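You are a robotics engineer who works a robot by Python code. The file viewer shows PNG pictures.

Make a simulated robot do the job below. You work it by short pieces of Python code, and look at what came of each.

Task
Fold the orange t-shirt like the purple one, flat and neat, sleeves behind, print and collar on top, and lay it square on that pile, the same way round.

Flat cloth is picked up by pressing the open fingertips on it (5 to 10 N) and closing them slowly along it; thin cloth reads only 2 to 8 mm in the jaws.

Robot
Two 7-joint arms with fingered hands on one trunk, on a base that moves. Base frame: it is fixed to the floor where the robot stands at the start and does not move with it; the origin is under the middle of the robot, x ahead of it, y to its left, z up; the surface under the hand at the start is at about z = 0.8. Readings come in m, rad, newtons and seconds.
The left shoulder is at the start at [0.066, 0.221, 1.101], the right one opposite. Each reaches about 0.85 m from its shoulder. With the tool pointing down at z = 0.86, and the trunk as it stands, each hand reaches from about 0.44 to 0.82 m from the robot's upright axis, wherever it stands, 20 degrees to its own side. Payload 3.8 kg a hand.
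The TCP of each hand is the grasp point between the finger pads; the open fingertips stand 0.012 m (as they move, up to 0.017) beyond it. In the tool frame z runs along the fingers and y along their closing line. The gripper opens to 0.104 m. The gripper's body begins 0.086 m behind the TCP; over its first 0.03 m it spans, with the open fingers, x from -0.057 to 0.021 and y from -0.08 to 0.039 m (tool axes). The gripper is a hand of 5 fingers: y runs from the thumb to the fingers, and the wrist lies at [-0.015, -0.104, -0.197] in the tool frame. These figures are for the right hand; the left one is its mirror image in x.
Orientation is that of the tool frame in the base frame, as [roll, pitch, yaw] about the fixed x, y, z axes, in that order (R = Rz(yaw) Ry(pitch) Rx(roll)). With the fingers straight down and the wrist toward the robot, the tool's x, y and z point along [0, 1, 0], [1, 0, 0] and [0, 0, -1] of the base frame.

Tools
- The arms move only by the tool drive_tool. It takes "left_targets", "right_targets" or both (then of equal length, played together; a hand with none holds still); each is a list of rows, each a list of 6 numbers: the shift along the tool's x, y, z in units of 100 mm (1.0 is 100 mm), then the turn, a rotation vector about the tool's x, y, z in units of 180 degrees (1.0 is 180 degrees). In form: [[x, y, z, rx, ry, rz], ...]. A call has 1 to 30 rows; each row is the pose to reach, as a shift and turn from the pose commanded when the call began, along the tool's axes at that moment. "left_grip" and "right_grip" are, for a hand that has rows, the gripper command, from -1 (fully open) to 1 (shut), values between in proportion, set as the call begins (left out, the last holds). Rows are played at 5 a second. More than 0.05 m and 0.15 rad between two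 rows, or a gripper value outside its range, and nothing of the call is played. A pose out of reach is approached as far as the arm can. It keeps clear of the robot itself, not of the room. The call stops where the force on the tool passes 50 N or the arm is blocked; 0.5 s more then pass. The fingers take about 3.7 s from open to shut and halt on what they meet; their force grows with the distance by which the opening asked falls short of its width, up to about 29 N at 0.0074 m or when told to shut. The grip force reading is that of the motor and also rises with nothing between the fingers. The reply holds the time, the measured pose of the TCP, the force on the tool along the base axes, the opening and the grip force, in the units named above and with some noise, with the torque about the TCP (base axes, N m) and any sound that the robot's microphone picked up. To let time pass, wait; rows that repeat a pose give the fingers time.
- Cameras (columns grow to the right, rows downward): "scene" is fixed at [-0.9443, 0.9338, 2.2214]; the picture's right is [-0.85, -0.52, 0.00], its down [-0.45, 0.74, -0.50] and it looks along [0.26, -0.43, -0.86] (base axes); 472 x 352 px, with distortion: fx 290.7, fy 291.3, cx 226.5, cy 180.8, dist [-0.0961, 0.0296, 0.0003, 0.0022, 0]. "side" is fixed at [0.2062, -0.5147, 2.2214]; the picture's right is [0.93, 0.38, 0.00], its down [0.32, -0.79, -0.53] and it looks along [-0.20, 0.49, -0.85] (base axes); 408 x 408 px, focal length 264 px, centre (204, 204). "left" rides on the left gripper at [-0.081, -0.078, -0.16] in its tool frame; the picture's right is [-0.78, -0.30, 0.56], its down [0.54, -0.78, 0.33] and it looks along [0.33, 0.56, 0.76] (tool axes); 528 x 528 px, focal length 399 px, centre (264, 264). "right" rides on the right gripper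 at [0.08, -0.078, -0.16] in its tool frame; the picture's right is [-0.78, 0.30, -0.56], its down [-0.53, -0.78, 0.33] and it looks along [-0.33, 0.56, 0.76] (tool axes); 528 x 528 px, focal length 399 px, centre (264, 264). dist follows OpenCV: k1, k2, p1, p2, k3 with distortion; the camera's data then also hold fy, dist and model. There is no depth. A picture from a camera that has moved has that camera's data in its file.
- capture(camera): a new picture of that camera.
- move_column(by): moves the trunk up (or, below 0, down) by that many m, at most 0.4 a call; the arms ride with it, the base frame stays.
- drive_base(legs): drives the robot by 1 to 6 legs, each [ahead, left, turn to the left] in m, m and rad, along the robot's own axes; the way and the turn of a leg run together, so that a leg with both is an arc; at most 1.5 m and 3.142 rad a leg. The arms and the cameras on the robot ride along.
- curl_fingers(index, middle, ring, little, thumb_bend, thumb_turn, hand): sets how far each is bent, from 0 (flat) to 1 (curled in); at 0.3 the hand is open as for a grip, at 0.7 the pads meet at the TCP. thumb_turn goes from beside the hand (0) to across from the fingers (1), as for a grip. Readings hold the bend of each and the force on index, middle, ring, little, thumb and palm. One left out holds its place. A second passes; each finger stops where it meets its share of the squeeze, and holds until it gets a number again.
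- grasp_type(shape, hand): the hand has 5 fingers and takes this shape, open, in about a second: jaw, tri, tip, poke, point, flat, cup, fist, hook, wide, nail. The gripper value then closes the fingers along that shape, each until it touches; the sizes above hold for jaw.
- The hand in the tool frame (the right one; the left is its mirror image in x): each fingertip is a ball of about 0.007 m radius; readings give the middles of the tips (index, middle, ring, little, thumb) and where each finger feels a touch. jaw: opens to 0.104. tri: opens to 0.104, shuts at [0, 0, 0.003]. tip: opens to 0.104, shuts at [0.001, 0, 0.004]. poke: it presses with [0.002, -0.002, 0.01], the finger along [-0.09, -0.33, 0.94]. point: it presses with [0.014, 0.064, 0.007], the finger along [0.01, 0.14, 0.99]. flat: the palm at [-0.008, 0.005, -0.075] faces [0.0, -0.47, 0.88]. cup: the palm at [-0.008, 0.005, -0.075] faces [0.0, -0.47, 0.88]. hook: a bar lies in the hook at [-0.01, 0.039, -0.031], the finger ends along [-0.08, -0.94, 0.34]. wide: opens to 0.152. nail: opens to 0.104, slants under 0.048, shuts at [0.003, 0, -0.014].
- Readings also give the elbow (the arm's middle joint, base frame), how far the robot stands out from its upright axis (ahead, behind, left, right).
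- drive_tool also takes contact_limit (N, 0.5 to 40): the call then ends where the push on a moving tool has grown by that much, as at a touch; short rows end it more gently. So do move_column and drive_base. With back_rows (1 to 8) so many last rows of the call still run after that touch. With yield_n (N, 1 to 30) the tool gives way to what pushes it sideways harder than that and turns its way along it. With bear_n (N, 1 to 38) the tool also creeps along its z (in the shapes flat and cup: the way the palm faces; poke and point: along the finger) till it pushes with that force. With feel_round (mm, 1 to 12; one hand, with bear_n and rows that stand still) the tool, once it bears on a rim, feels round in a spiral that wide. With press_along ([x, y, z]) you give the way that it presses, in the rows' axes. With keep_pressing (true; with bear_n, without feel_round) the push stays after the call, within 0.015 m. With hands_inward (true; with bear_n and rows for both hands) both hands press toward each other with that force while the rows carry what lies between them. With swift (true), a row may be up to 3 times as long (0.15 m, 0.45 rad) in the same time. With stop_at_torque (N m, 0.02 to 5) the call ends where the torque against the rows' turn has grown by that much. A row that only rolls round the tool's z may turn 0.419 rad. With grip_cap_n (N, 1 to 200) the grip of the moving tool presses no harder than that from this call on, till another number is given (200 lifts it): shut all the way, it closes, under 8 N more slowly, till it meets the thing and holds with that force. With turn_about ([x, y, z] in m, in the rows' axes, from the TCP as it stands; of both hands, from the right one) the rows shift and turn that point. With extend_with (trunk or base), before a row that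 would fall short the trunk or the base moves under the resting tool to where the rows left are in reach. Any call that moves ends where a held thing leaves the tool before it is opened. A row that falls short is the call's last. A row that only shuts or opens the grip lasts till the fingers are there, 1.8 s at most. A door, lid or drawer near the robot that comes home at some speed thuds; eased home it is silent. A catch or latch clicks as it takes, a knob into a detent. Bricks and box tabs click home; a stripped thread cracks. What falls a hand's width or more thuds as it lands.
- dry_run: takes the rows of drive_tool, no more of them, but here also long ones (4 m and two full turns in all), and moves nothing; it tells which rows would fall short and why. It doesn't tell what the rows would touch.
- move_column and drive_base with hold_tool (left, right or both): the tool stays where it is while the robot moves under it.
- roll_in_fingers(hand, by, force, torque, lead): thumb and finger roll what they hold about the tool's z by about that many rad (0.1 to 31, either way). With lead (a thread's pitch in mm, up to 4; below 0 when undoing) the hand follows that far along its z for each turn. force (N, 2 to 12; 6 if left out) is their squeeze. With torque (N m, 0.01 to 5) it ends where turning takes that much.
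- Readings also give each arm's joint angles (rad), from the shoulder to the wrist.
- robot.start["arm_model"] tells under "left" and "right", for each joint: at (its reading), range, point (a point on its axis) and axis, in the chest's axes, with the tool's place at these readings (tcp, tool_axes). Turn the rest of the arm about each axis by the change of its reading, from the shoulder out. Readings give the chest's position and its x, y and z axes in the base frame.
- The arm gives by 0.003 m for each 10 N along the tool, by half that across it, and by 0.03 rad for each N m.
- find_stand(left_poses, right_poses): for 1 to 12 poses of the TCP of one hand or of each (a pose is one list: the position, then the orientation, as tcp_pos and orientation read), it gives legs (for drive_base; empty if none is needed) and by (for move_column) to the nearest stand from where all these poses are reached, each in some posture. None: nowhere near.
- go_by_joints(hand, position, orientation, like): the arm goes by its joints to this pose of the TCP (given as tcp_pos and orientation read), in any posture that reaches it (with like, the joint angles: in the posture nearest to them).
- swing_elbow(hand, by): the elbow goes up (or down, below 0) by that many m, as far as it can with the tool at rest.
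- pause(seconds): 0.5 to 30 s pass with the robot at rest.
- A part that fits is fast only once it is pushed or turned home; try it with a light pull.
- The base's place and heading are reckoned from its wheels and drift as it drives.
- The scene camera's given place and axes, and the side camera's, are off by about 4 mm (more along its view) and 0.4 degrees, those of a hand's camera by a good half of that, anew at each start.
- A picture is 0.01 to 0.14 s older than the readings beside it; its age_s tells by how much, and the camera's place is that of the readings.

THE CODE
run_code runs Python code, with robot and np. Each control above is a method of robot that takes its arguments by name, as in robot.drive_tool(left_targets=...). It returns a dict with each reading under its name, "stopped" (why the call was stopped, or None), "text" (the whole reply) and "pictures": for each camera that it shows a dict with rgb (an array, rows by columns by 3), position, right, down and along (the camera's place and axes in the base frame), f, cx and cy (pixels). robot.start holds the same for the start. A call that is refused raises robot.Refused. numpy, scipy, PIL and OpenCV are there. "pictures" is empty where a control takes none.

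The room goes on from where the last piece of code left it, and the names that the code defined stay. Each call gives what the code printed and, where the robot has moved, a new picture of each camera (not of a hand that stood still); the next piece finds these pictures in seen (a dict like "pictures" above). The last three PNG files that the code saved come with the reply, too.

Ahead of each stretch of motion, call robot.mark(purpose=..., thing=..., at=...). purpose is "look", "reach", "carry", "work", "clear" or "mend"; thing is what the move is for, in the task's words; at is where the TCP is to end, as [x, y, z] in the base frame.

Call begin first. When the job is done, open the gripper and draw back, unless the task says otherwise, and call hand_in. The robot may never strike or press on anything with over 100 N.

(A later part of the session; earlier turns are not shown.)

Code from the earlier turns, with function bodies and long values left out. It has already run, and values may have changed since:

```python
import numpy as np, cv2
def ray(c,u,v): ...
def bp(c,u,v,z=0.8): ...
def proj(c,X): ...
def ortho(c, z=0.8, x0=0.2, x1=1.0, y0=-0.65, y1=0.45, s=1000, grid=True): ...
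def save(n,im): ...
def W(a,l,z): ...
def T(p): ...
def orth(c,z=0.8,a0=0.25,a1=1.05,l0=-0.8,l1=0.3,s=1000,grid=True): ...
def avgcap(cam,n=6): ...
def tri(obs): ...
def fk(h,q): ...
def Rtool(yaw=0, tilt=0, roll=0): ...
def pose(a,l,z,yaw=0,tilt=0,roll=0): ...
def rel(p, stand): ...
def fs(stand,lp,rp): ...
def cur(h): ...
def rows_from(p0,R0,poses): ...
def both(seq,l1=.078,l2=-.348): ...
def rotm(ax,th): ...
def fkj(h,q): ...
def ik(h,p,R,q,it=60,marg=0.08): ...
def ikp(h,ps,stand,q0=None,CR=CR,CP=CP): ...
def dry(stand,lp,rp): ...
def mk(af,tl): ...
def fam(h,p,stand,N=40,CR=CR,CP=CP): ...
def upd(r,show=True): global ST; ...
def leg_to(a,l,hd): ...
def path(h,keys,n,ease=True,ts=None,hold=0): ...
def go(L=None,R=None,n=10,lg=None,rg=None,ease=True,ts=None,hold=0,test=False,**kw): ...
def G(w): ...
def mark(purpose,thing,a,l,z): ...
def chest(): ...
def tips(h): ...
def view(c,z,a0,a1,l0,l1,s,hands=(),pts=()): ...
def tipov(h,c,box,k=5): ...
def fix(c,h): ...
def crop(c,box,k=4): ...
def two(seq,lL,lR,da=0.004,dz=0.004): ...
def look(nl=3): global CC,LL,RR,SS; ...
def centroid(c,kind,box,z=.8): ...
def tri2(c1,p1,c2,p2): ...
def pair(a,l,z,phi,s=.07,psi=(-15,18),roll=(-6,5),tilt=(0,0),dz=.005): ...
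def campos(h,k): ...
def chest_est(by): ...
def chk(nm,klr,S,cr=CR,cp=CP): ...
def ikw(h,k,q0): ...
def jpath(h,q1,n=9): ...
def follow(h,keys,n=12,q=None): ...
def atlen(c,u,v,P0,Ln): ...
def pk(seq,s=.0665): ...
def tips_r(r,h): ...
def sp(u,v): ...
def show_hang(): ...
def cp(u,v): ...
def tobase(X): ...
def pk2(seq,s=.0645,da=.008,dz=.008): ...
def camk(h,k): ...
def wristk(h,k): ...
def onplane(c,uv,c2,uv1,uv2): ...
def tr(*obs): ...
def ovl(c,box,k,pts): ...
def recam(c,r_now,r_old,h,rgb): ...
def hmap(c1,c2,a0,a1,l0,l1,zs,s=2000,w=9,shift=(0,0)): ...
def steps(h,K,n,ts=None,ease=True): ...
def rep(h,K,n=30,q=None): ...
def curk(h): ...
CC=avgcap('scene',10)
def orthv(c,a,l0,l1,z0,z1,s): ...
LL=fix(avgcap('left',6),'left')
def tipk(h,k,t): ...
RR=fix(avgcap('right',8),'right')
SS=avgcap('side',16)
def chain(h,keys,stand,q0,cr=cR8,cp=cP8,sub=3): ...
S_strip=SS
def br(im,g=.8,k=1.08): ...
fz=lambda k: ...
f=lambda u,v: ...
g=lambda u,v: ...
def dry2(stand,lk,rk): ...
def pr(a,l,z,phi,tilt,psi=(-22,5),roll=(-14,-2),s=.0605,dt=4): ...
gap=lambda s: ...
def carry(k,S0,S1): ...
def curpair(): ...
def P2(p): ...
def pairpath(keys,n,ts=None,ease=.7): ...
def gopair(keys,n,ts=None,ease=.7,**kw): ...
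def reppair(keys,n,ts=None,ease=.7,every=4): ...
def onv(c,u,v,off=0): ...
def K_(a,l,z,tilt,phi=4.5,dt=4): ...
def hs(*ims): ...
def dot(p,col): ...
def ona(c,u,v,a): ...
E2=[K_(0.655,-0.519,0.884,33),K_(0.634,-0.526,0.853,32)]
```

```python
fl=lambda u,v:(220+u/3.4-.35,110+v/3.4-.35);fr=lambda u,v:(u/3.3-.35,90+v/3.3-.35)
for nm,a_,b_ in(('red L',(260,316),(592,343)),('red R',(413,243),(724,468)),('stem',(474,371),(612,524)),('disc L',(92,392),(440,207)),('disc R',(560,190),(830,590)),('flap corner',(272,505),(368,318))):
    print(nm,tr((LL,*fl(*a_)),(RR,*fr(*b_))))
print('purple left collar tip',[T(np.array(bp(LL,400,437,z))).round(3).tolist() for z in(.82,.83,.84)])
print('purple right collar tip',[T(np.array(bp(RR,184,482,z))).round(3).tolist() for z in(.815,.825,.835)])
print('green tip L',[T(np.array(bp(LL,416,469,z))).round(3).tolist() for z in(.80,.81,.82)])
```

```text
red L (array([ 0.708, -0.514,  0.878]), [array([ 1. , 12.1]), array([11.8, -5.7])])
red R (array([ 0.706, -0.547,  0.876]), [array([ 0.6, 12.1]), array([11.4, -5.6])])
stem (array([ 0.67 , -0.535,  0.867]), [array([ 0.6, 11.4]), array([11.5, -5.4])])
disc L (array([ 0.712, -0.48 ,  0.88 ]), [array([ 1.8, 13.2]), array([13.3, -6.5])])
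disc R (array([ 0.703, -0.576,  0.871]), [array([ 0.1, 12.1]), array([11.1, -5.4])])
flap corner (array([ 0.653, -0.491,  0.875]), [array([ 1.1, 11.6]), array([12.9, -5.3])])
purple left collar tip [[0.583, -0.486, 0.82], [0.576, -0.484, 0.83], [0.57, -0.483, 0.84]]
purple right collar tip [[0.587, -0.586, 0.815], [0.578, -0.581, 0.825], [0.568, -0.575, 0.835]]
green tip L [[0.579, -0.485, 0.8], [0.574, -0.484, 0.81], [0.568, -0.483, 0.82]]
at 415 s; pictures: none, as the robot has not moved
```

```python
RL=[(0.633,-0.524,0.865,3.5,15,-23,4,-13,-2,6,.060,.008),
    (0.620,-0.525,0.864,3,-11,-21,4,-10,-1,10,.060,.013),
    (0.562,-0.527,0.857,2,-15,-19,4,-8,0,10,.060,.014),
    (0.548,-0.527,0.895,2,-13,-19,4,-8,0,10,.060,.014)]
ts=[0,.25,.5,.82,1]
reppair(RL,20,ts,0,every=2)
for p in RL:
    kl,kr=P2(p);print(tipk('left',kl,[.003,.022,.004]).round(3),tipk('left',kl,[0,-.023,.003]).round(3),tipk('right',kr,[-.003,.022,.004]).round(3),tipk('right',kr,[0,-.023,.003]).round(3))
gopair(RL,20,ts,0,test=True)
```

```text
1  [ 1.9 -0.  -1.6  1.5  0.6 -1.4  1.8] e0.000 el[ 0.57 -0.04  1.02] wr[ 0.49 -0.36  1.01] | [ 1.9  1.4 -1.7  1.8  1.8 -0.3 -0.3] e0.001 el[ 0.12 -0.61  1.01] wr[ 0.45 -0.62  0.98] | 0.073
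3  [ 1.9 -0.  -1.6  1.5  0.7 -1.4  1.7] e0.000 el[ 0.57 -0.04  1.03] wr[ 0.51 -0.36  1.03] | [ 2.   1.4 -1.7  1.8  1.7 -0.5 -0.2] e0.000 el[ 0.13 -0.61  1.01] wr[ 0.46 -0.62  1.  ] | 0.071
5  [ 1.9 -0.  -1.5  1.3  0.9 -1.4  1.5] e0.000 el[ 0.57 -0.05  1.03] wr[ 0.54 -0.37  1.06] | [ 2.   1.3 -1.7  1.7  1.7 -0.6 -0.1] e0.000 el[ 0.15 -0.61  1.02] wr[ 0.48 -0.61  1.02] | 0.068
7  [ 1.9 -0.1 -1.4  1.1  1.2 -1.4  1.3] e0.000 el[ 0.55 -0.07  1.03] wr[ 0.58 -0.39  1.08] | [ 2.1  1.2 -1.7  1.7  1.7 -0.9 -0.1] e0.000 el[ 0.18 -0.61  1.03] wr[ 0.51 -0.61  1.05] | 0.065
9  [ 1.9 -0.2 -1.3  0.8  1.3 -1.5  1.1] e0.000 el[ 0.54 -0.09  1.03] wr[ 0.61 -0.41  1.09] | [ 2.1  1.1 -1.7  1.6  1.7 -1.  -0.1] e0.000 el[ 0.2  -0.6   1.04] wr[ 0.52 -0.61  1.06] | 0.064
11  [ 1.9 -0.3 -1.3  0.8  1.3 -1.5  1.2] e0.000 el[ 0.53 -0.1   1.03] wr[ 0.6  -0.41  1.09] | [ 2.1  1.2 -1.7  1.6  1.7 -1.  -0. ] e0.000 el[ 0.19 -0.61  1.04] wr[ 0.52 -0.61  1.06] | 0.062
13  [ 1.9 -0.3 -1.3  0.9  1.3 -1.6  1.2] e0.000 el[ 0.53 -0.1   1.03] wr[ 0.58 -0.42  1.09] | [ 2.1  1.2 -1.7  1.7  1.7 -1.1 -0. ] e0.000 el[ 0.17 -0.61  1.04] wr[ 0.5  -0.61  1.06] | 0.061
15  [ 1.9 -0.3 -1.3  0.9  1.3 -1.6  1.3] e0.000 el[ 0.53 -0.1   1.03] wr[ 0.57 -0.42  1.09] | [ 2.1  1.3 -1.7  1.7  1.7 -1.1 -0. ] e0.000 el[ 0.15 -0.61  1.03] wr[ 0.48 -0.61  1.06] | 0.06
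17  [ 1.9 -0.3 -1.3  1.   1.3 -1.6  1.3] e0.000 el[ 0.53 -0.1   1.03] wr[ 0.55 -0.42  1.1 ] | [ 2.2  1.3 -1.7  1.8  1.7 -1.1 -0. ] e0.000 el[ 0.14 -0.61  1.03] wr[ 0.47 -0.61  1.07] | 0.06
19  [ 2.  -0.3 -1.3  1.   1.3 -1.6  1.3] e0.000 el[ 0.53 -0.1   1.05] wr[ 0.54 -0.42  1.13] | [ 2.2  1.4 -1.7  1.8  1.7 -1.2 -0. ] e0.000 el[ 0.13 -0.61  1.04] wr[ 0.46 -0.61  1.1 ] | 0.061
(0.015, 0.13) (0.015, 0.094)
[ 0.651 -0.469  0.872] [ 0.608 -0.458  0.867] [ 0.659 -0.584  0.869] [ 0.616 -0.587  0.854]
[ 0.635 -0.47   0.865] [ 0.596 -0.457  0.882] [ 0.645 -0.585  0.86 ] [ 0.6   -0.588  0.861]
[ 0.578 -0.471  0.858] [ 0.539 -0.46   0.878] [ 0.586 -0.588  0.851] [ 0.541 -0.589  0.856]
[ 0.564 -0.471  0.896] [ 0.525 -0.46   0.915] [ 0.572 -0.588  0.89 ] [ 0.527 -0.589  0.893]
DRY: every row is in reach
at 415 s; pictures: scene, side
```

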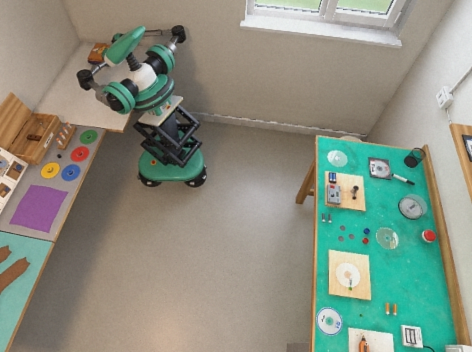

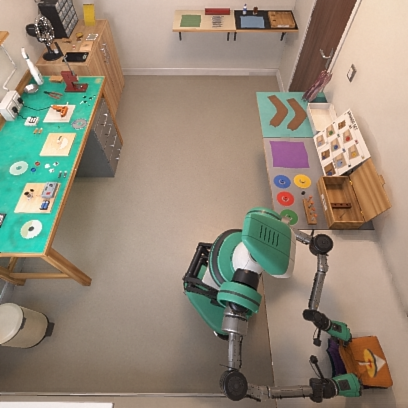

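```python
mark('clear','folded orange t-shirt on the pile',0.548,-0.588,0.895)
gopair(RL[:2],10,[0,.5,1],0,lg=G(.032),rg=G(.032))
look()
save('a.png',hs(br(view(SS,0.845,0.52,0.92,-0.68,-0.36,1800)),br(view(S_strip,0.825,0.52,0.92,-0.68,-0.36,1800))))
save('b.png',np.hstack([br(LL['rgb']),br(RR['rgb'],.7,1.15)]))
```

```text
t 417.8 stopped None
  left tcp [ 0.6146 -0.4661  0.8708] F [0.5, -0.2, 2.7] open 0.0201 gf 1.3 elb [ 0.54 -0.09  1.04] q [ 2.   -0.22 -1.46  0.84  1.43 -1.44  1.14] ff [0.0, 0.0, 0.0, 0.1, 0.1, 0.0]
  right tcp [ 0.6229 -0.5871  0.8607] F [0.7, 0.7, 0.7] open 0.0229 gf 1.2 elb [ 0.2  -0.6   1.04] q [ 2.13  1.14 -1.74  1.58  1.69 -1.01 -0.06] ff [0.0, 0.1, 0.0, 0.0, 0.0, 0.0]
  base [ 0.139 -0.079] -21.4 chest [ 0.197 -0.097  1.022]
at 418 s; pictures: scene, right, left, side, a.png, b.png
```

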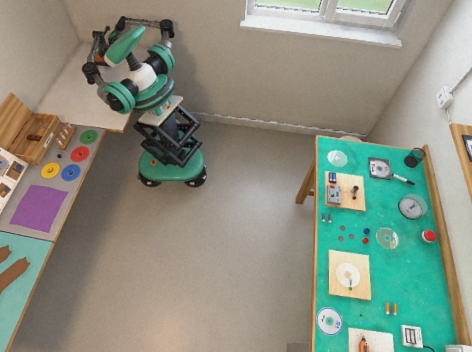

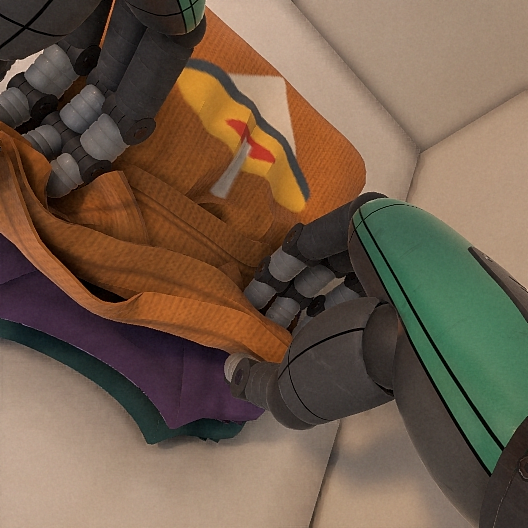

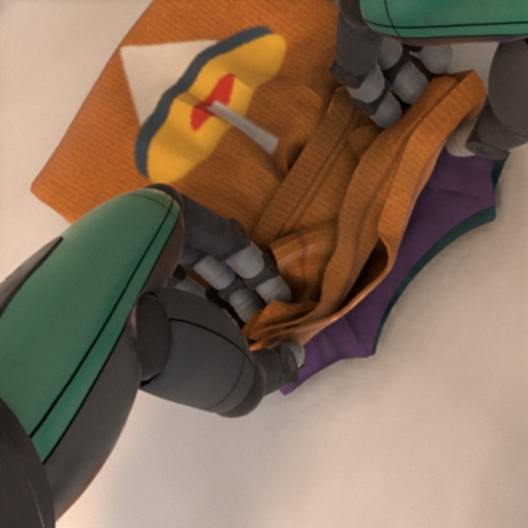

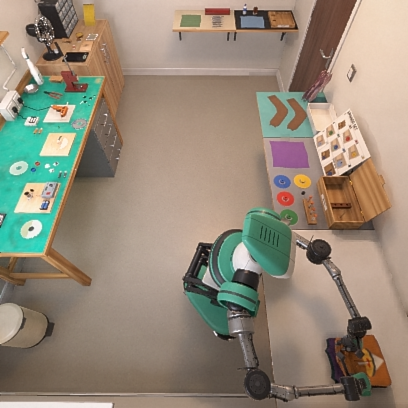

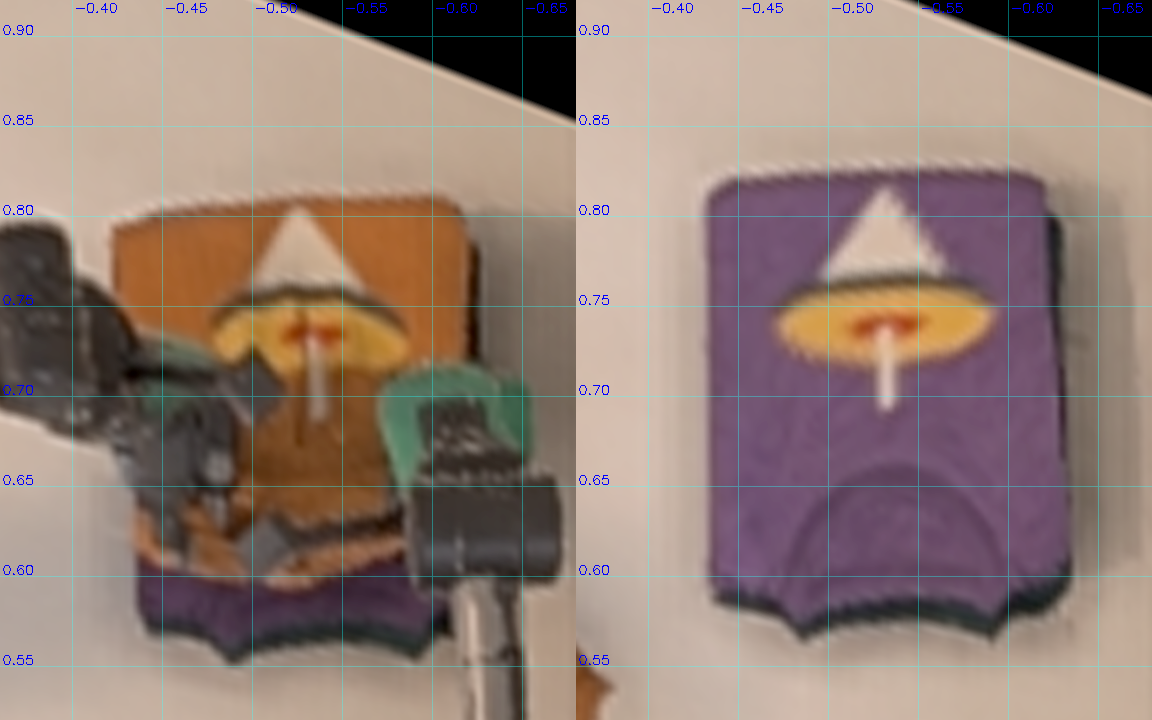

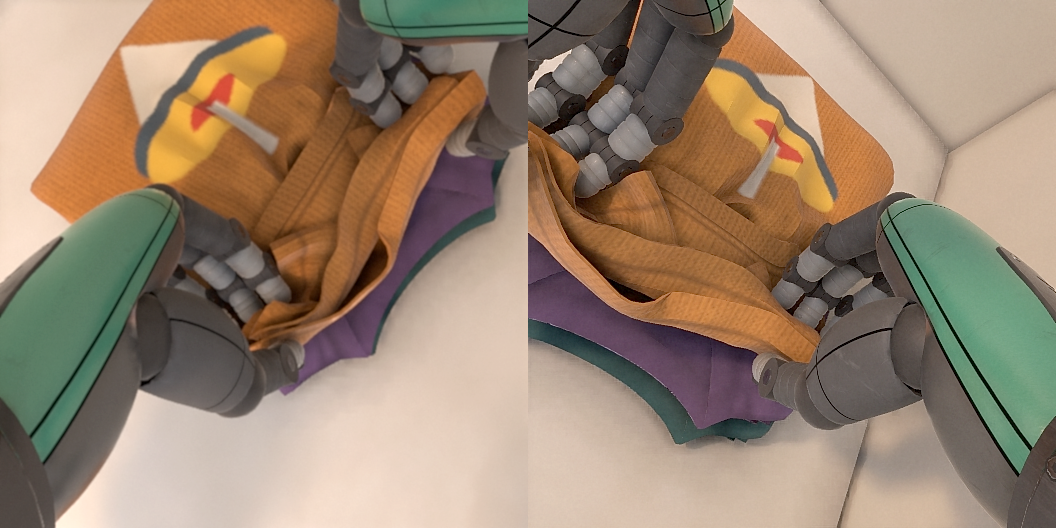

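```python
print(tips('left').round(3),tips('right').round(3),curpair().round(3))
RL2=[(0.619,-0.526,0.870,3,-13,-20,4,-9,-1,10,.060,.013),
     (0.595,-0.527,0.871,2,-15,-19,4,-8,0,10,.060,.013),
     (0.552,-0.527,0.868,2,-15,-19,4,-8,0,10,.060,.013),
     (0.545,-0.527,0.898,2,-13,-19,4,-8,0,10,.060,.013)]
gopair(RL2,15,[0,.2,.45,.78,1],0,lg=G(.036),rg=G(.036))
look()
save('a.png',hs(br(view(SS,0.845,0.52,0.92,-0.68,-0.36,1800)),br(view(S_strip,0.825,0.52,0.92,-0.68,-0.36,1800))))
save('b.png',np.hstack([br(LL['rgb']),br(RR['rgb'],.7,1.15)]))
```

```text
[[ 0.627 -0.478  0.861]
 [ 0.634 -0.463  0.859]
 [ 0.636 -0.445  0.86 ]
 [ 0.649 -0.432  0.868]
 [ 0.605 -0.462  0.874]] [[ 0.644 -0.578  0.856]
 [ 0.642 -0.597  0.856]
 [ 0.641 -0.613  0.861]
 [ 0.645 -0.627  0.872]
 [ 0.606 -0.588  0.859]] [  0.619  -0.527   0.861   3.941 -11.837 -22.177   2.861  -9.912  -0.802  10.141   0.061   0.01 ]
t 422.3 stopped None
  left tcp [ 0.5427 -0.4677  0.9097] F [-0.8, -0.7, -0.3] open 0.0378 gf 0.0 elb [ 0.53 -0.09  1.07] q [ 2.11 -0.24 -1.47  1.    1.51 -1.53  1.35] ff [0.0, 0.0, 0.0, 0.0, 0.0, 0.1]
  right tcp [ 0.5475 -0.5863  0.8959] F [-0.1, 0.0, -0.4] open 0.0353 gf 0.2 elb [ 0.13 -0.61  1.03] q [ 2.19  1.36 -1.66  1.81  1.69 -1.16 -0.02] ff [0.0, 0.0, 0.0, 0.0, 0.0, 0.0]
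  base [ 0.139 -0.079] -21.4 chest [ 0.197 -0.097  1.022]
at 422 s; pictures: scene, right, left, side, a.png, b.png
```

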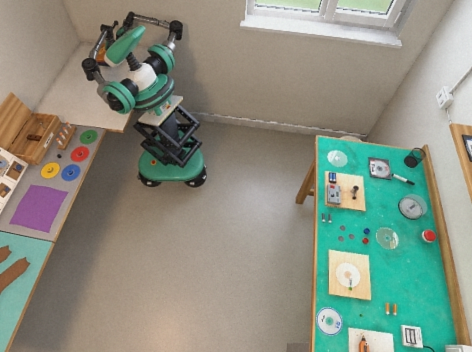

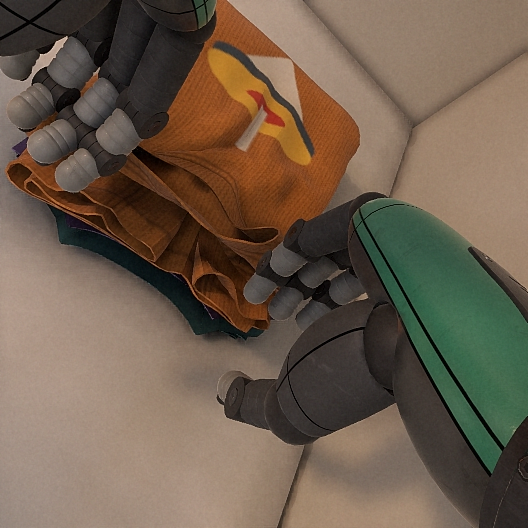

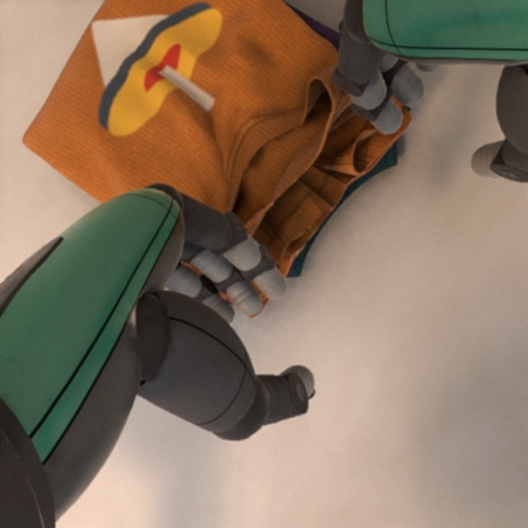

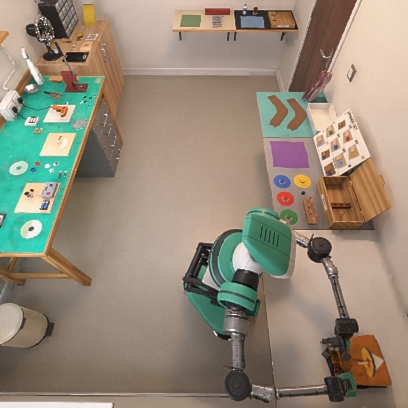

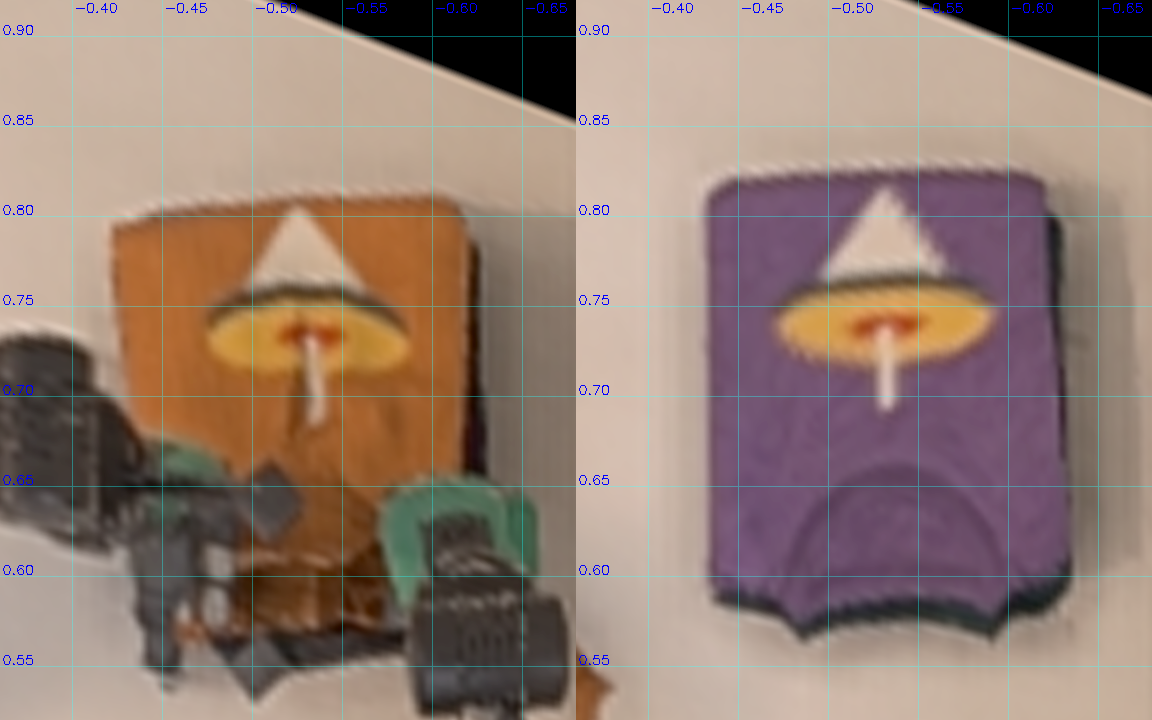

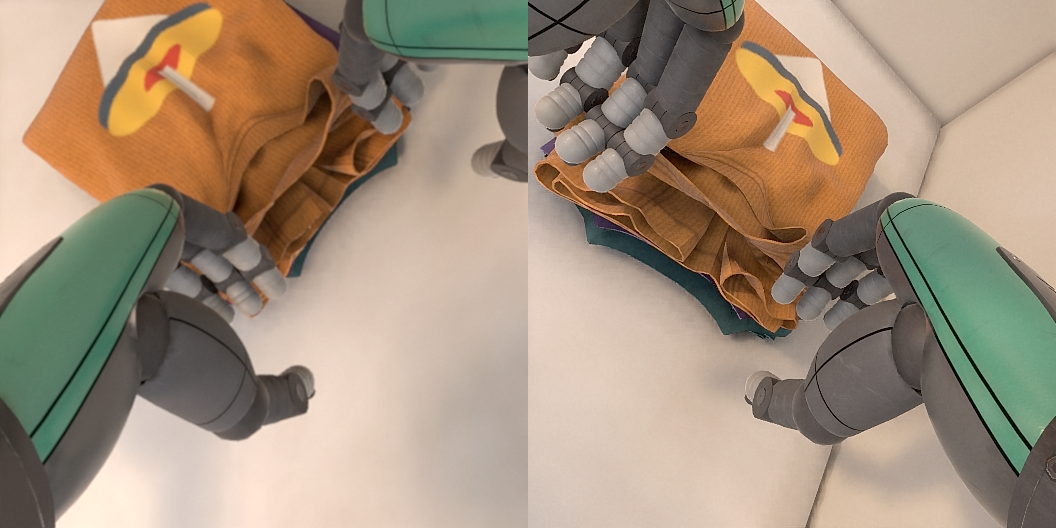

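```python
L_p2,R_p2,S_p2=LL,RR,SS
save('a.png',br(crop(LL,(170,20,440,330),3.4)))
save('b.png',br(crop(RR,(0,100,330,360),3.4),.7,1.2))
save('c.png',hs(br(view(LL,0.855,0.53,0.72,-0.65,-0.40,2600)),br(view(RR,0.845,0.53,0.72,-0.65,-0.40,2600),.7,1.2)))
```

```text
at 422 s; pictures: a.png, b.png, c.png
```

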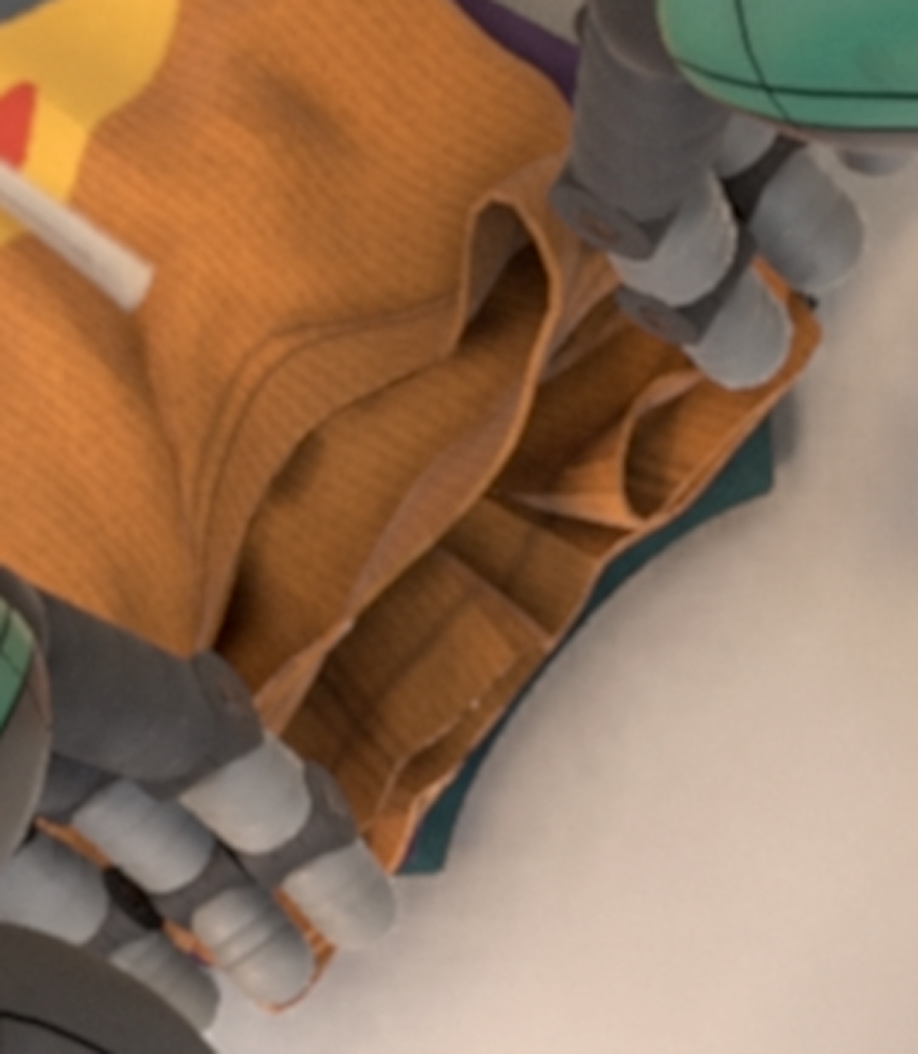

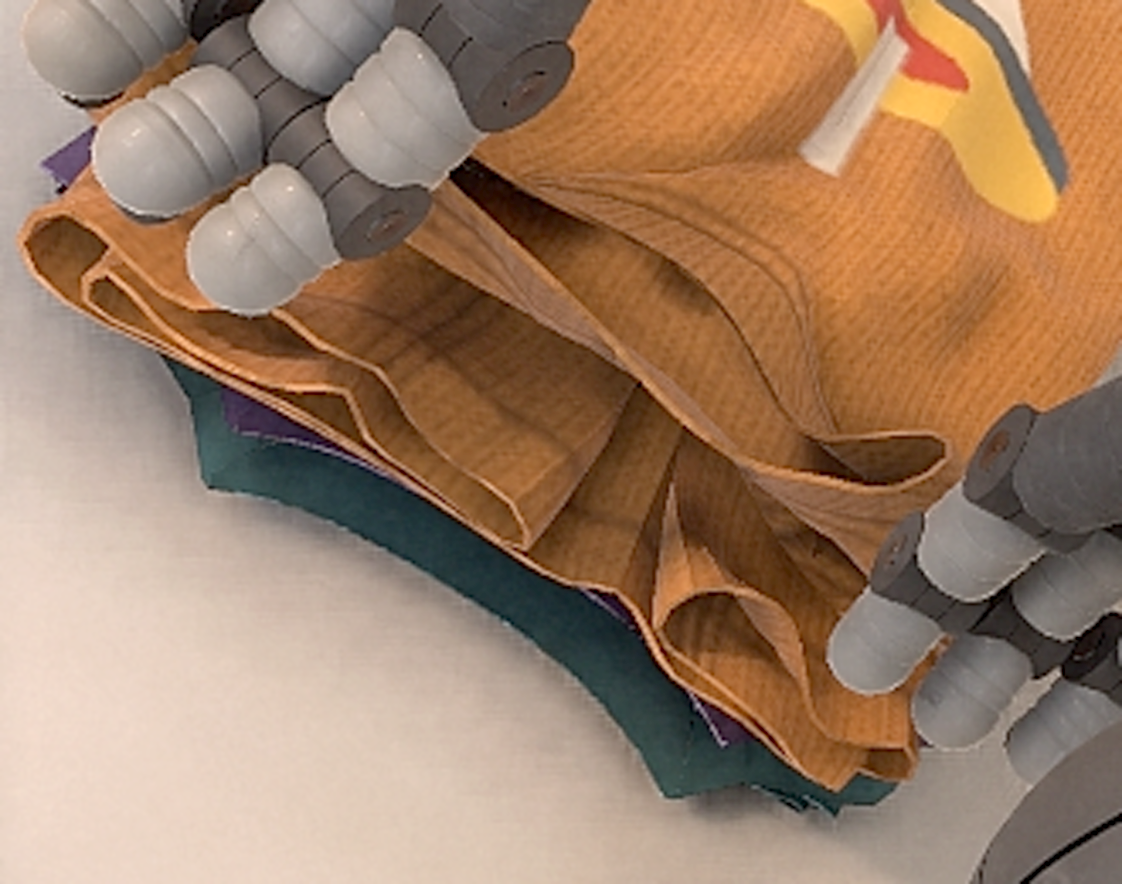

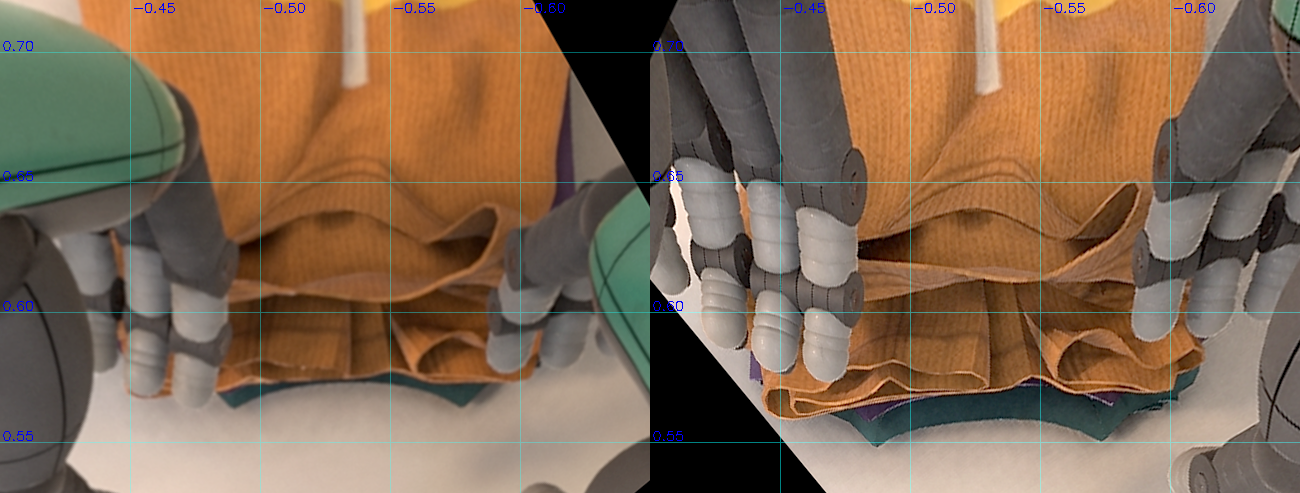

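```python
from scipy.optimize import least_squares
tl,trr=tips('left'),tips('right')
fl=lambda u,v:(170+u/3.4-.35,20+v/3.4-.35);fr=lambda u,v:(u/3.4-.35,100+v/3.4-.35)
obsL=[(trr[0],fl(740,337)),(trr[1],fl(812,243)),(trr[4],(488,161))]
obsR=[(tl[0],fr(250,255)),(tl[1],fr(155,155)),(tl[2],fr(85,40))]
pairs=[(fl(443,870),fr(207,487)),(fl(772,488),fr(667,797)),(fl(497,200),fr(947,455)),(fl(135,308),fr(800,153)),(fl(153,270),fr(835,176)),(fl(548,648),fr(528,550))]
def shifted(c,d):
    c2=dict(c);c2['position']=np.array(c['position'])+W(d[0],d[1],d[2]);return c2
def res(d):
    L2=shifted(LL,d);r=[]
    for p,uv in obsL: r+=list(np.array(proj(L2,W(*p)))-uv)
    for p,uv in obsR: r+=list(np.array(proj(RR,W(*(p+d))))-uv)
    for a_,b_ in pairs: r+=list(np.concatenate(tri([(L2,*a_),(RR,*b_)])[1]))
    return np.array(r)
sol=least_squares(res,[0,0,0.],x_scale=.01);dLR=sol.x;print(dLR.round(4),res(dLR).round(1))
L2=shifted(LL,dLR)
for nm,(a_,b_) in zip(['green L','green R','collar tip R','stem l','stem r','hem flap'],pairs): print(nm,tr((L2,*a_),(RR,*b_))[0])
print('back neck mid',tr((L2,*fl(348,625)),(RR,*fr(622,355)))[0],'front neck R',tr((L2,*fl(455,352)),(RR,*fr(812,438)))[0])
```

```text
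[-0.0029  0.0034 -0.0046] [-0.8  0.  -0.4 -0.1  0.5 -4.7  2.4  1.3  0.4 -0.2  1.  -1.8 -0.4  0.7  1.   0.5 -0.8  0.9  1.   0.6 -0.7  1.   0.9  0.7 -1.5  2.6  2.4  1.6 -1.3  2.2  2.   1.4  0.4 -0.5 -0.6 -0.4]
green L [ 0.574 -0.479  0.774]
green R [ 0.573 -0.591  0.785]
collar tip R [ 0.625 -0.579  0.873]
stem l [ 0.692 -0.528  0.838]
stem r [ 0.695 -0.537  0.837]
hem flap [ 0.575 -0.531  0.837]
back neck mid [ 0.593 -0.515  0.879] front neck R [ 0.621 -0.559  0.855]
at 422 s; pictures: none, as the robot has not moved
```

```python
def tcp_for(h,ft,yaw,tilt,roll,w):
    sx=1 if h=='right' else -1
    off=tipk(h,(0,0,0,yaw,tilt,roll),[-sx*.0027,w/2+.007,.004]);return tuple(np.array(ft)-off)+(yaw,tilt,roll)
fL=lambda a,z,l=-0.473:tcp_for('left',(a,l,z),-17,-23,-6,.038)
fR=lambda a,z,l=-0.583:tcp_for('right',(a,l,z),5,-6,0,.066)
KL=[fL(0.63,0.902),fL(0.668,0.893),fL(0.672,0.868)]
KR=[fR(0.63,0.896),fR(0.668,0.887),fR(0.672,0.861)]
KL2=[fL(0.63,0.868),fL(0.585,0.864),fL(0.562,0.863),fL(0.55,0.90)]
KR2=[fR(0.63,0.861),fR(0.585,0.857),fR(0.562,0.856),fR(0.55,0.893)]
print(np.round(KL,3),np.round(KR,3),[gap(s) for s in zip(KL+KL2,KR+KR2)])
rep('left',KL);rep('right',KR);rep('left',KL+KL2);rep('right',KR+KR2)
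print(tipk('right',KR[-1],[0,-.04,.003]),tipk('left',KL[-1],[0,-.026,.003]))
print(dry(None,[pose(*k) for k in KL+KL2],[pose(*k) for k in KR+KR2]))
```

```text
[[  0.608  -0.468   0.916 -17.    -23.     -6.   ]
 [  0.646  -0.468   0.907 -17.    -23.     -6.   ]
 [  0.65   -0.468   0.882 -17.    -23.     -6.   ]] [[ 0.591 -0.584  0.904  5.    -6.     0.   ]
 [ 0.629 -0.584  0.895  5.    -6.     0.   ]
 [ 0.633 -0.584  0.869  5.    -6.     0.   ]] [0.067, 0.067, 0.068, 0.068, 0.068, 0.068, 0.068]
left [ 2.07 -0.32 -1.57  0.57  1.57 -1.44  0.99] 0.0102 elb [ 0.51 -0.11  1.06] wr [ 0.64 -0.43  1.1 ] cam [ 0.62 -0.52  1.07]
right [ 2.12  1.05 -1.69  1.49  1.69 -1.12 -0.02] 0.0 elb [ 0.22 -0.6   1.05] wr [ 0.55 -0.61  1.08] cam [ 0.56 -0.51  1.04]
left [ 2.17 -0.27 -1.52  0.98  1.59 -1.54  1.36] 0.0002 elb [ 0.52 -0.1   1.09] wr [ 0.52 -0.43  1.13] cam [ 0.5  -0.52  1.1 ]
right [ 2.22  1.44 -1.64  1.89  1.69 -1.26  0.01] 0.0001 elb [ 0.11 -0.61  1.03] wr [ 0.43 -0.61  1.11] cam [ 0.44 -0.51  1.07]
[ 0.59260982 -0.58723543  0.8703568 ] [ 0.62646293 -0.45956435  0.8894044 ]
left hand would fall short: row 2, 3 (row 2: joint 2 at its end (1 is at the shoulder); short by 0.011 m and 0.0 rad; another posture of the arm reaches the last pose; with extend_with the robot looks for a place from which the rows are in reach)
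at 422 s; pictures: scene, side
```

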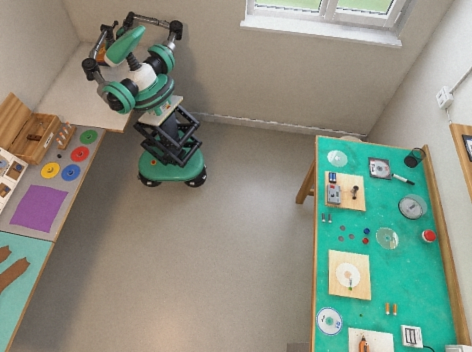

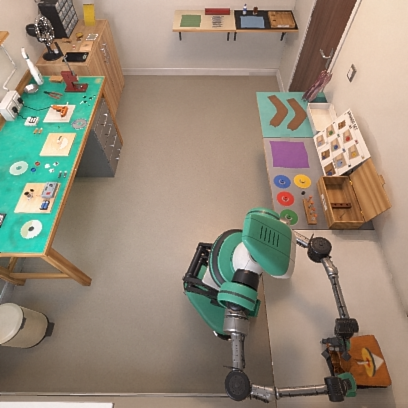

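```python
fL=lambda a,z,l=-0.474:tcp_for('left',(a,l,z),-27,-13,-10,.056)
fR=lambda a,z,l=-0.583:tcp_for('right',(a,l,z),6,-3,0,.068)
KL=[fL(0.63,0.902),fL(0.666,0.893),fL(0.67,0.869)]
KR=[fR(0.63,0.896),fR(0.666,0.887),fR(0.67,0.861)]
KL2=[fL(0.63,0.869),fL(0.585,0.865),fL(0.562,0.864),fL(0.55,0.90)]
KR2=[fR(0.63,0.861),fR(0.585,0.857),fR(0.562,0.856),fR(0.55,0.893)]
print(np.round(KL,3),np.round(KR,3),[gap(s) for s in zip(KL+KL2,KR+KR2)])
rep('left',KL);rep('right',KR);rep('left',KL+KL2);rep('right',KR+KR2)
for h,k,w,sx in(('left',KL[-1],.056,-1),('right',KR[-1],.068,1)):
    print([tipk(h,k,[sx*x,y*(w/2+.007),z]).round(3).tolist() for x,y,z in((.006,1,.004),(-.011,1,.004),(-.028,1,0),(0,-1,.003))])
print(dry(None,[pose(*k) for k in KL+KL2],[pose(*k) for k in KR+KR2]))
```

```text
[[  0.6    -0.459   0.914 -27.    -13.    -10.   ]
 [  0.636  -0.459   0.905 -27.    -13.    -10.   ]
 [  0.64   -0.459   0.881 -27.    -13.    -10.   ]] [[ 0.589 -0.585  0.902  6.    -3.     0.   ]
 [ 0.625 -0.585  0.893  6.    -3.     0.   ]
 [ 0.629 -0.585  0.867  6.    -3.     0.   ]] [0.052, 0.052, 0.053, 0.053, 0.053, 0.053, 0.053]
left [ 2.03 -0.11 -1.52  0.99  1.4  -1.31  1.07] 0.0 elb [ 0.55 -0.07  1.05] wr [ 0.61 -0.39  1.09] cam [ 0.58 -0.49  1.07]
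right [ 2.11  1.1  -1.69  1.54  1.69 -1.06 -0.04] 0.0 elb [ 0.21 -0.6   1.04] wr [ 0.54 -0.61  1.07] cam [ 0.55 -0.51  1.03]
left [ 2.12 -0.12 -1.48  1.32  1.41 -1.43  1.4 ] 0.0001 elb [ 0.55 -0.06  1.08] wr [ 0.49 -0.39  1.12] cam [ 0.46 -0.49  1.1 ]
right [ 2.21  1.48 -1.64  1.92  1.7  -1.2  -0.03] 0.0001 elb [ 0.1  -0.6   1.03] wr [ 0.42 -0.61  1.1 ] cam [ 0.43 -0.51  1.06]
[[0.666, -0.482, 0.871], [0.674, -0.467, 0.868], [0.682, -0.452, 0.868], [0.61, -0.443, 0.886]]
[[0.669, -0.574, 0.861], [0.671, -0.591, 0.861], [0.673, -0.608, 0.865], [0.588, -0.589, 0.866]]
every row is in reach
at 422 s; pictures: scene, side
```

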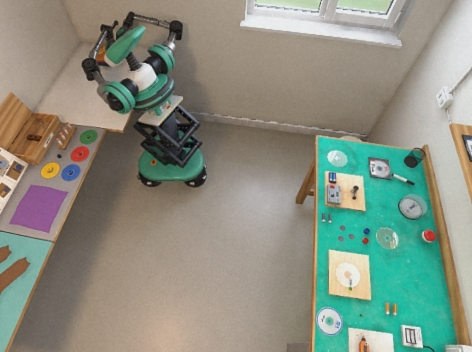

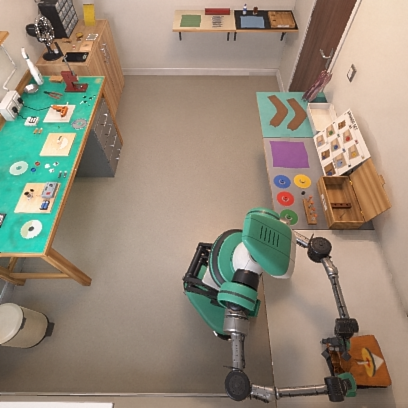

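```python
fL=lambda a,z,l=-0.474:tcp_for('left',(a,l,z),-27,-19,-10,.05)
fR=lambda a,z,l=-0.583:tcp_for('right',(a,l,z),6,-2,0,.068)
KL=[fL(0.63,0.902),fL(0.666,0.893),fL(0.67,0.869)]
KR=[fR(0.63,0.896),fR(0.666,0.887),fR(0.67,0.861)]
KL2=[fL(0.63,0.869),fL(0.585,0.865),fL(0.562,0.864),fL(0.55,0.90)]
KR2=[fR(0.63,0.861),fR(0.585,0.857),fR(0.562,0.856),fR(0.55,0.893)]
print([gap(s) for s in zip(KL+KL2,KR+KR2)]);rep('left',KL)
mark('work','smooth the turned-back collar of the orange t-shirt',0.52,-0.585,0.865)
go(KL,KR,n=11,ts=[0,.4,.72,1],lg=G(.05),rg=G(.068))
look()
print(tips('left').round(3),tips('right').round(3))
save('b.png',np.hstack([br(LL['rgb']),br(RR['rgb'],.7,1.15)]))
```

```text
[0.07, 0.07, 0.071, 0.071, 0.071, 0.071, 0.07]
left [ 2.03 -0.21 -1.48  0.76  1.48 -1.38  0.91] 0.0001 elb [ 0.54 -0.09  1.05] wr [ 0.64 -0.4   1.1 ] cam [ 0.6  -0.49  1.07]
t 425.0 stopped None
  left tcp [ 0.6442 -0.4608  0.8835] F [-0.4, -0.6, 0.4] open 0.0496 gf 0.0 elb [ 0.54 -0.09  1.05] q [ 2.02 -0.21 -1.47  0.76  1.47 -1.38  0.92] ff [0.0, 0.1, 0.0, 0.1, 0.1, 0.0]
  right tcp [ 0.629  -0.5841  0.8664] F [0.2, 0.3, -0.5] open 0.0685 gf 0.1 elb [ 0.21 -0.6   1.04] q [ 2.12  1.11 -1.72  1.56  1.7  -1.03 -0.04] ff [0.0, 0.1, 0.1, 0.1, 0.0, 0.0]
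  base [ 0.139 -0.079] -21.4 chest [ 0.197 -0.097  1.023]
[[ 0.667 -0.482  0.871]
 [ 0.674 -0.467  0.869]
 [ 0.683 -0.451  0.868]
 [ 0.696 -0.439  0.876]
 [ 0.616 -0.445  0.892]] [[ 0.669 -0.574  0.861]
 [ 0.67  -0.591  0.861]
 [ 0.673 -0.606  0.865]
 [ 0.676 -0.622  0.878]
 [ 0.586 -0.588  0.865]]
at 425 s; pictures: scene, right, left, side, b.png
```

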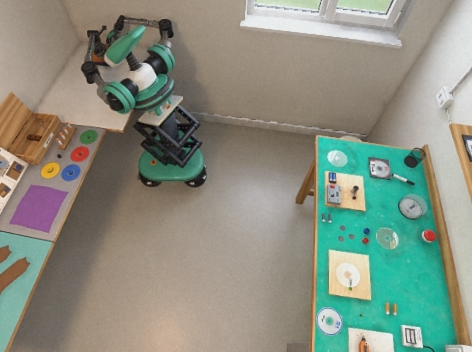

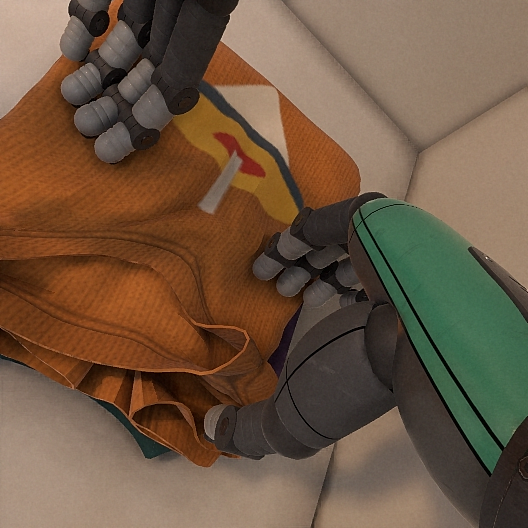

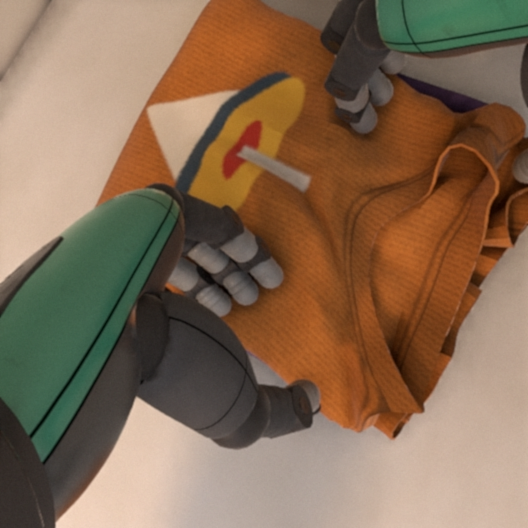

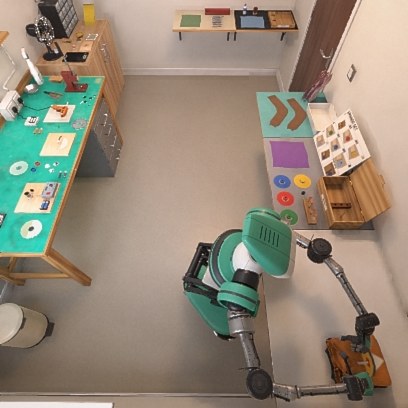

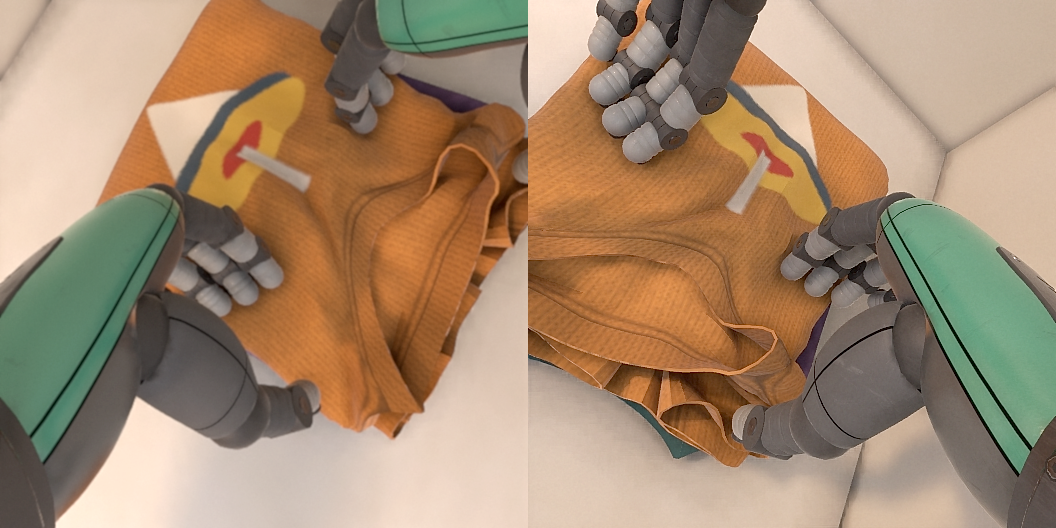

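```python
KLh=[fL(0.67,0.863)]*4
KR2=[fR(0.66,0.861),fR(0.625,0.861),fR(0.583,0.858),fR(0.556,0.856)]
go(KLh,KR2,n=14,ts=[0,.2,.47,.77,1],ease=False)
look()
print(tips('right').round(3))
save('b.png',np.hstack([br(LL['rgb']),br(RR['rgb'],.7,1.15)]))
```

```text
t 428.1 stopped None
  left tcp [ 0.6436 -0.4611  0.8783] F [-0.4, -0.5, 0.8] open 0.0502 gf 0.0 elb [ 0.54 -0.09  1.05] q [ 2.01 -0.21 -1.47  0.77  1.47 -1.38  0.91] ff [0.0, 0.1, 0.0, 0.1, 0.0, 0.0]
  right tcp [ 0.5142 -0.585   0.8612] F [-0.2, 0.2, -0.6] open 0.0688 gf 0.0 elb [ 0.09 -0.6   1.02] q [ 2.12  1.51 -1.66  1.94  1.66 -1.08 -0.04] ff [0.0, 0.0, 0.0, 0.0, 0.1, 0.1]
  base [ 0.139 -0.079] -21.4 chest [ 0.197 -0.097  1.023]
[[ 0.555 -0.574  0.856]
 [ 0.556 -0.591  0.856]
 [ 0.559 -0.607  0.86 ]
 [ 0.562 -0.623  0.873]
 [ 0.472 -0.589  0.859]]
at 428 s; pictures: scene, right, left, side, b.png
```

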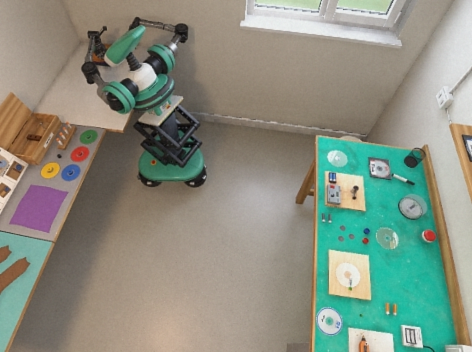

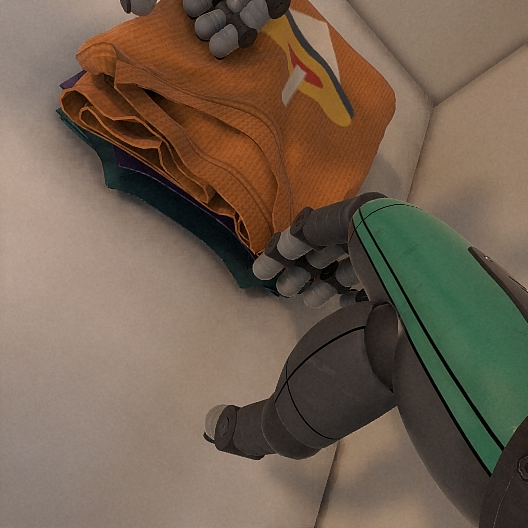

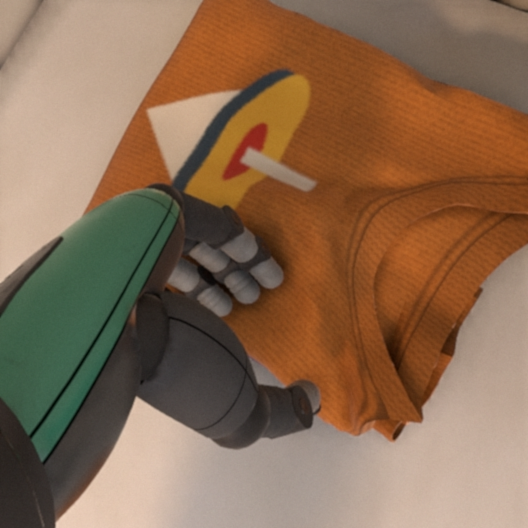

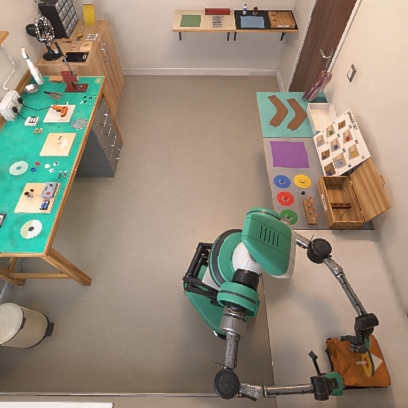

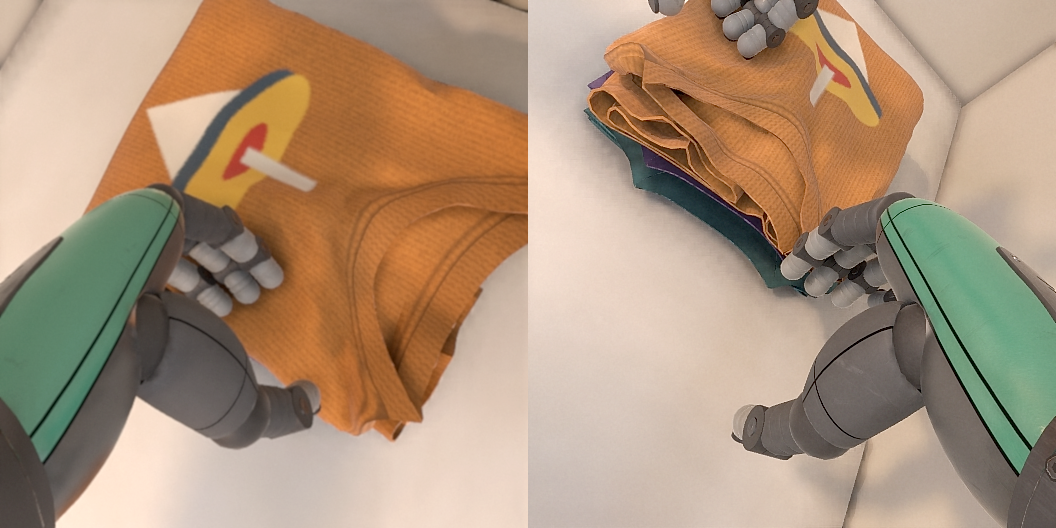

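```python
L_p4,R_p4,S_p4=LL,RR,SS
save('a.png',br(crop(RR,(40,0,410,310),3),.7,1.2))
save('b.png',hs(br(view(LL,0.855,0.53,0.85,-0.67,-0.39,2000)),br(view(RR,0.85,0.53,0.85,-0.67,-0.39,2000),.7,1.2)))
save('c.png',hs(br(view(SS,0.845,0.52,0.92,-0.68,-0.36,1800)),br(view(S_strip,0.825,0.52,0.92,-0.68,-0.36,1800))))
```

```text
at 428 s; pictures: a.png, b.png, c.png
```

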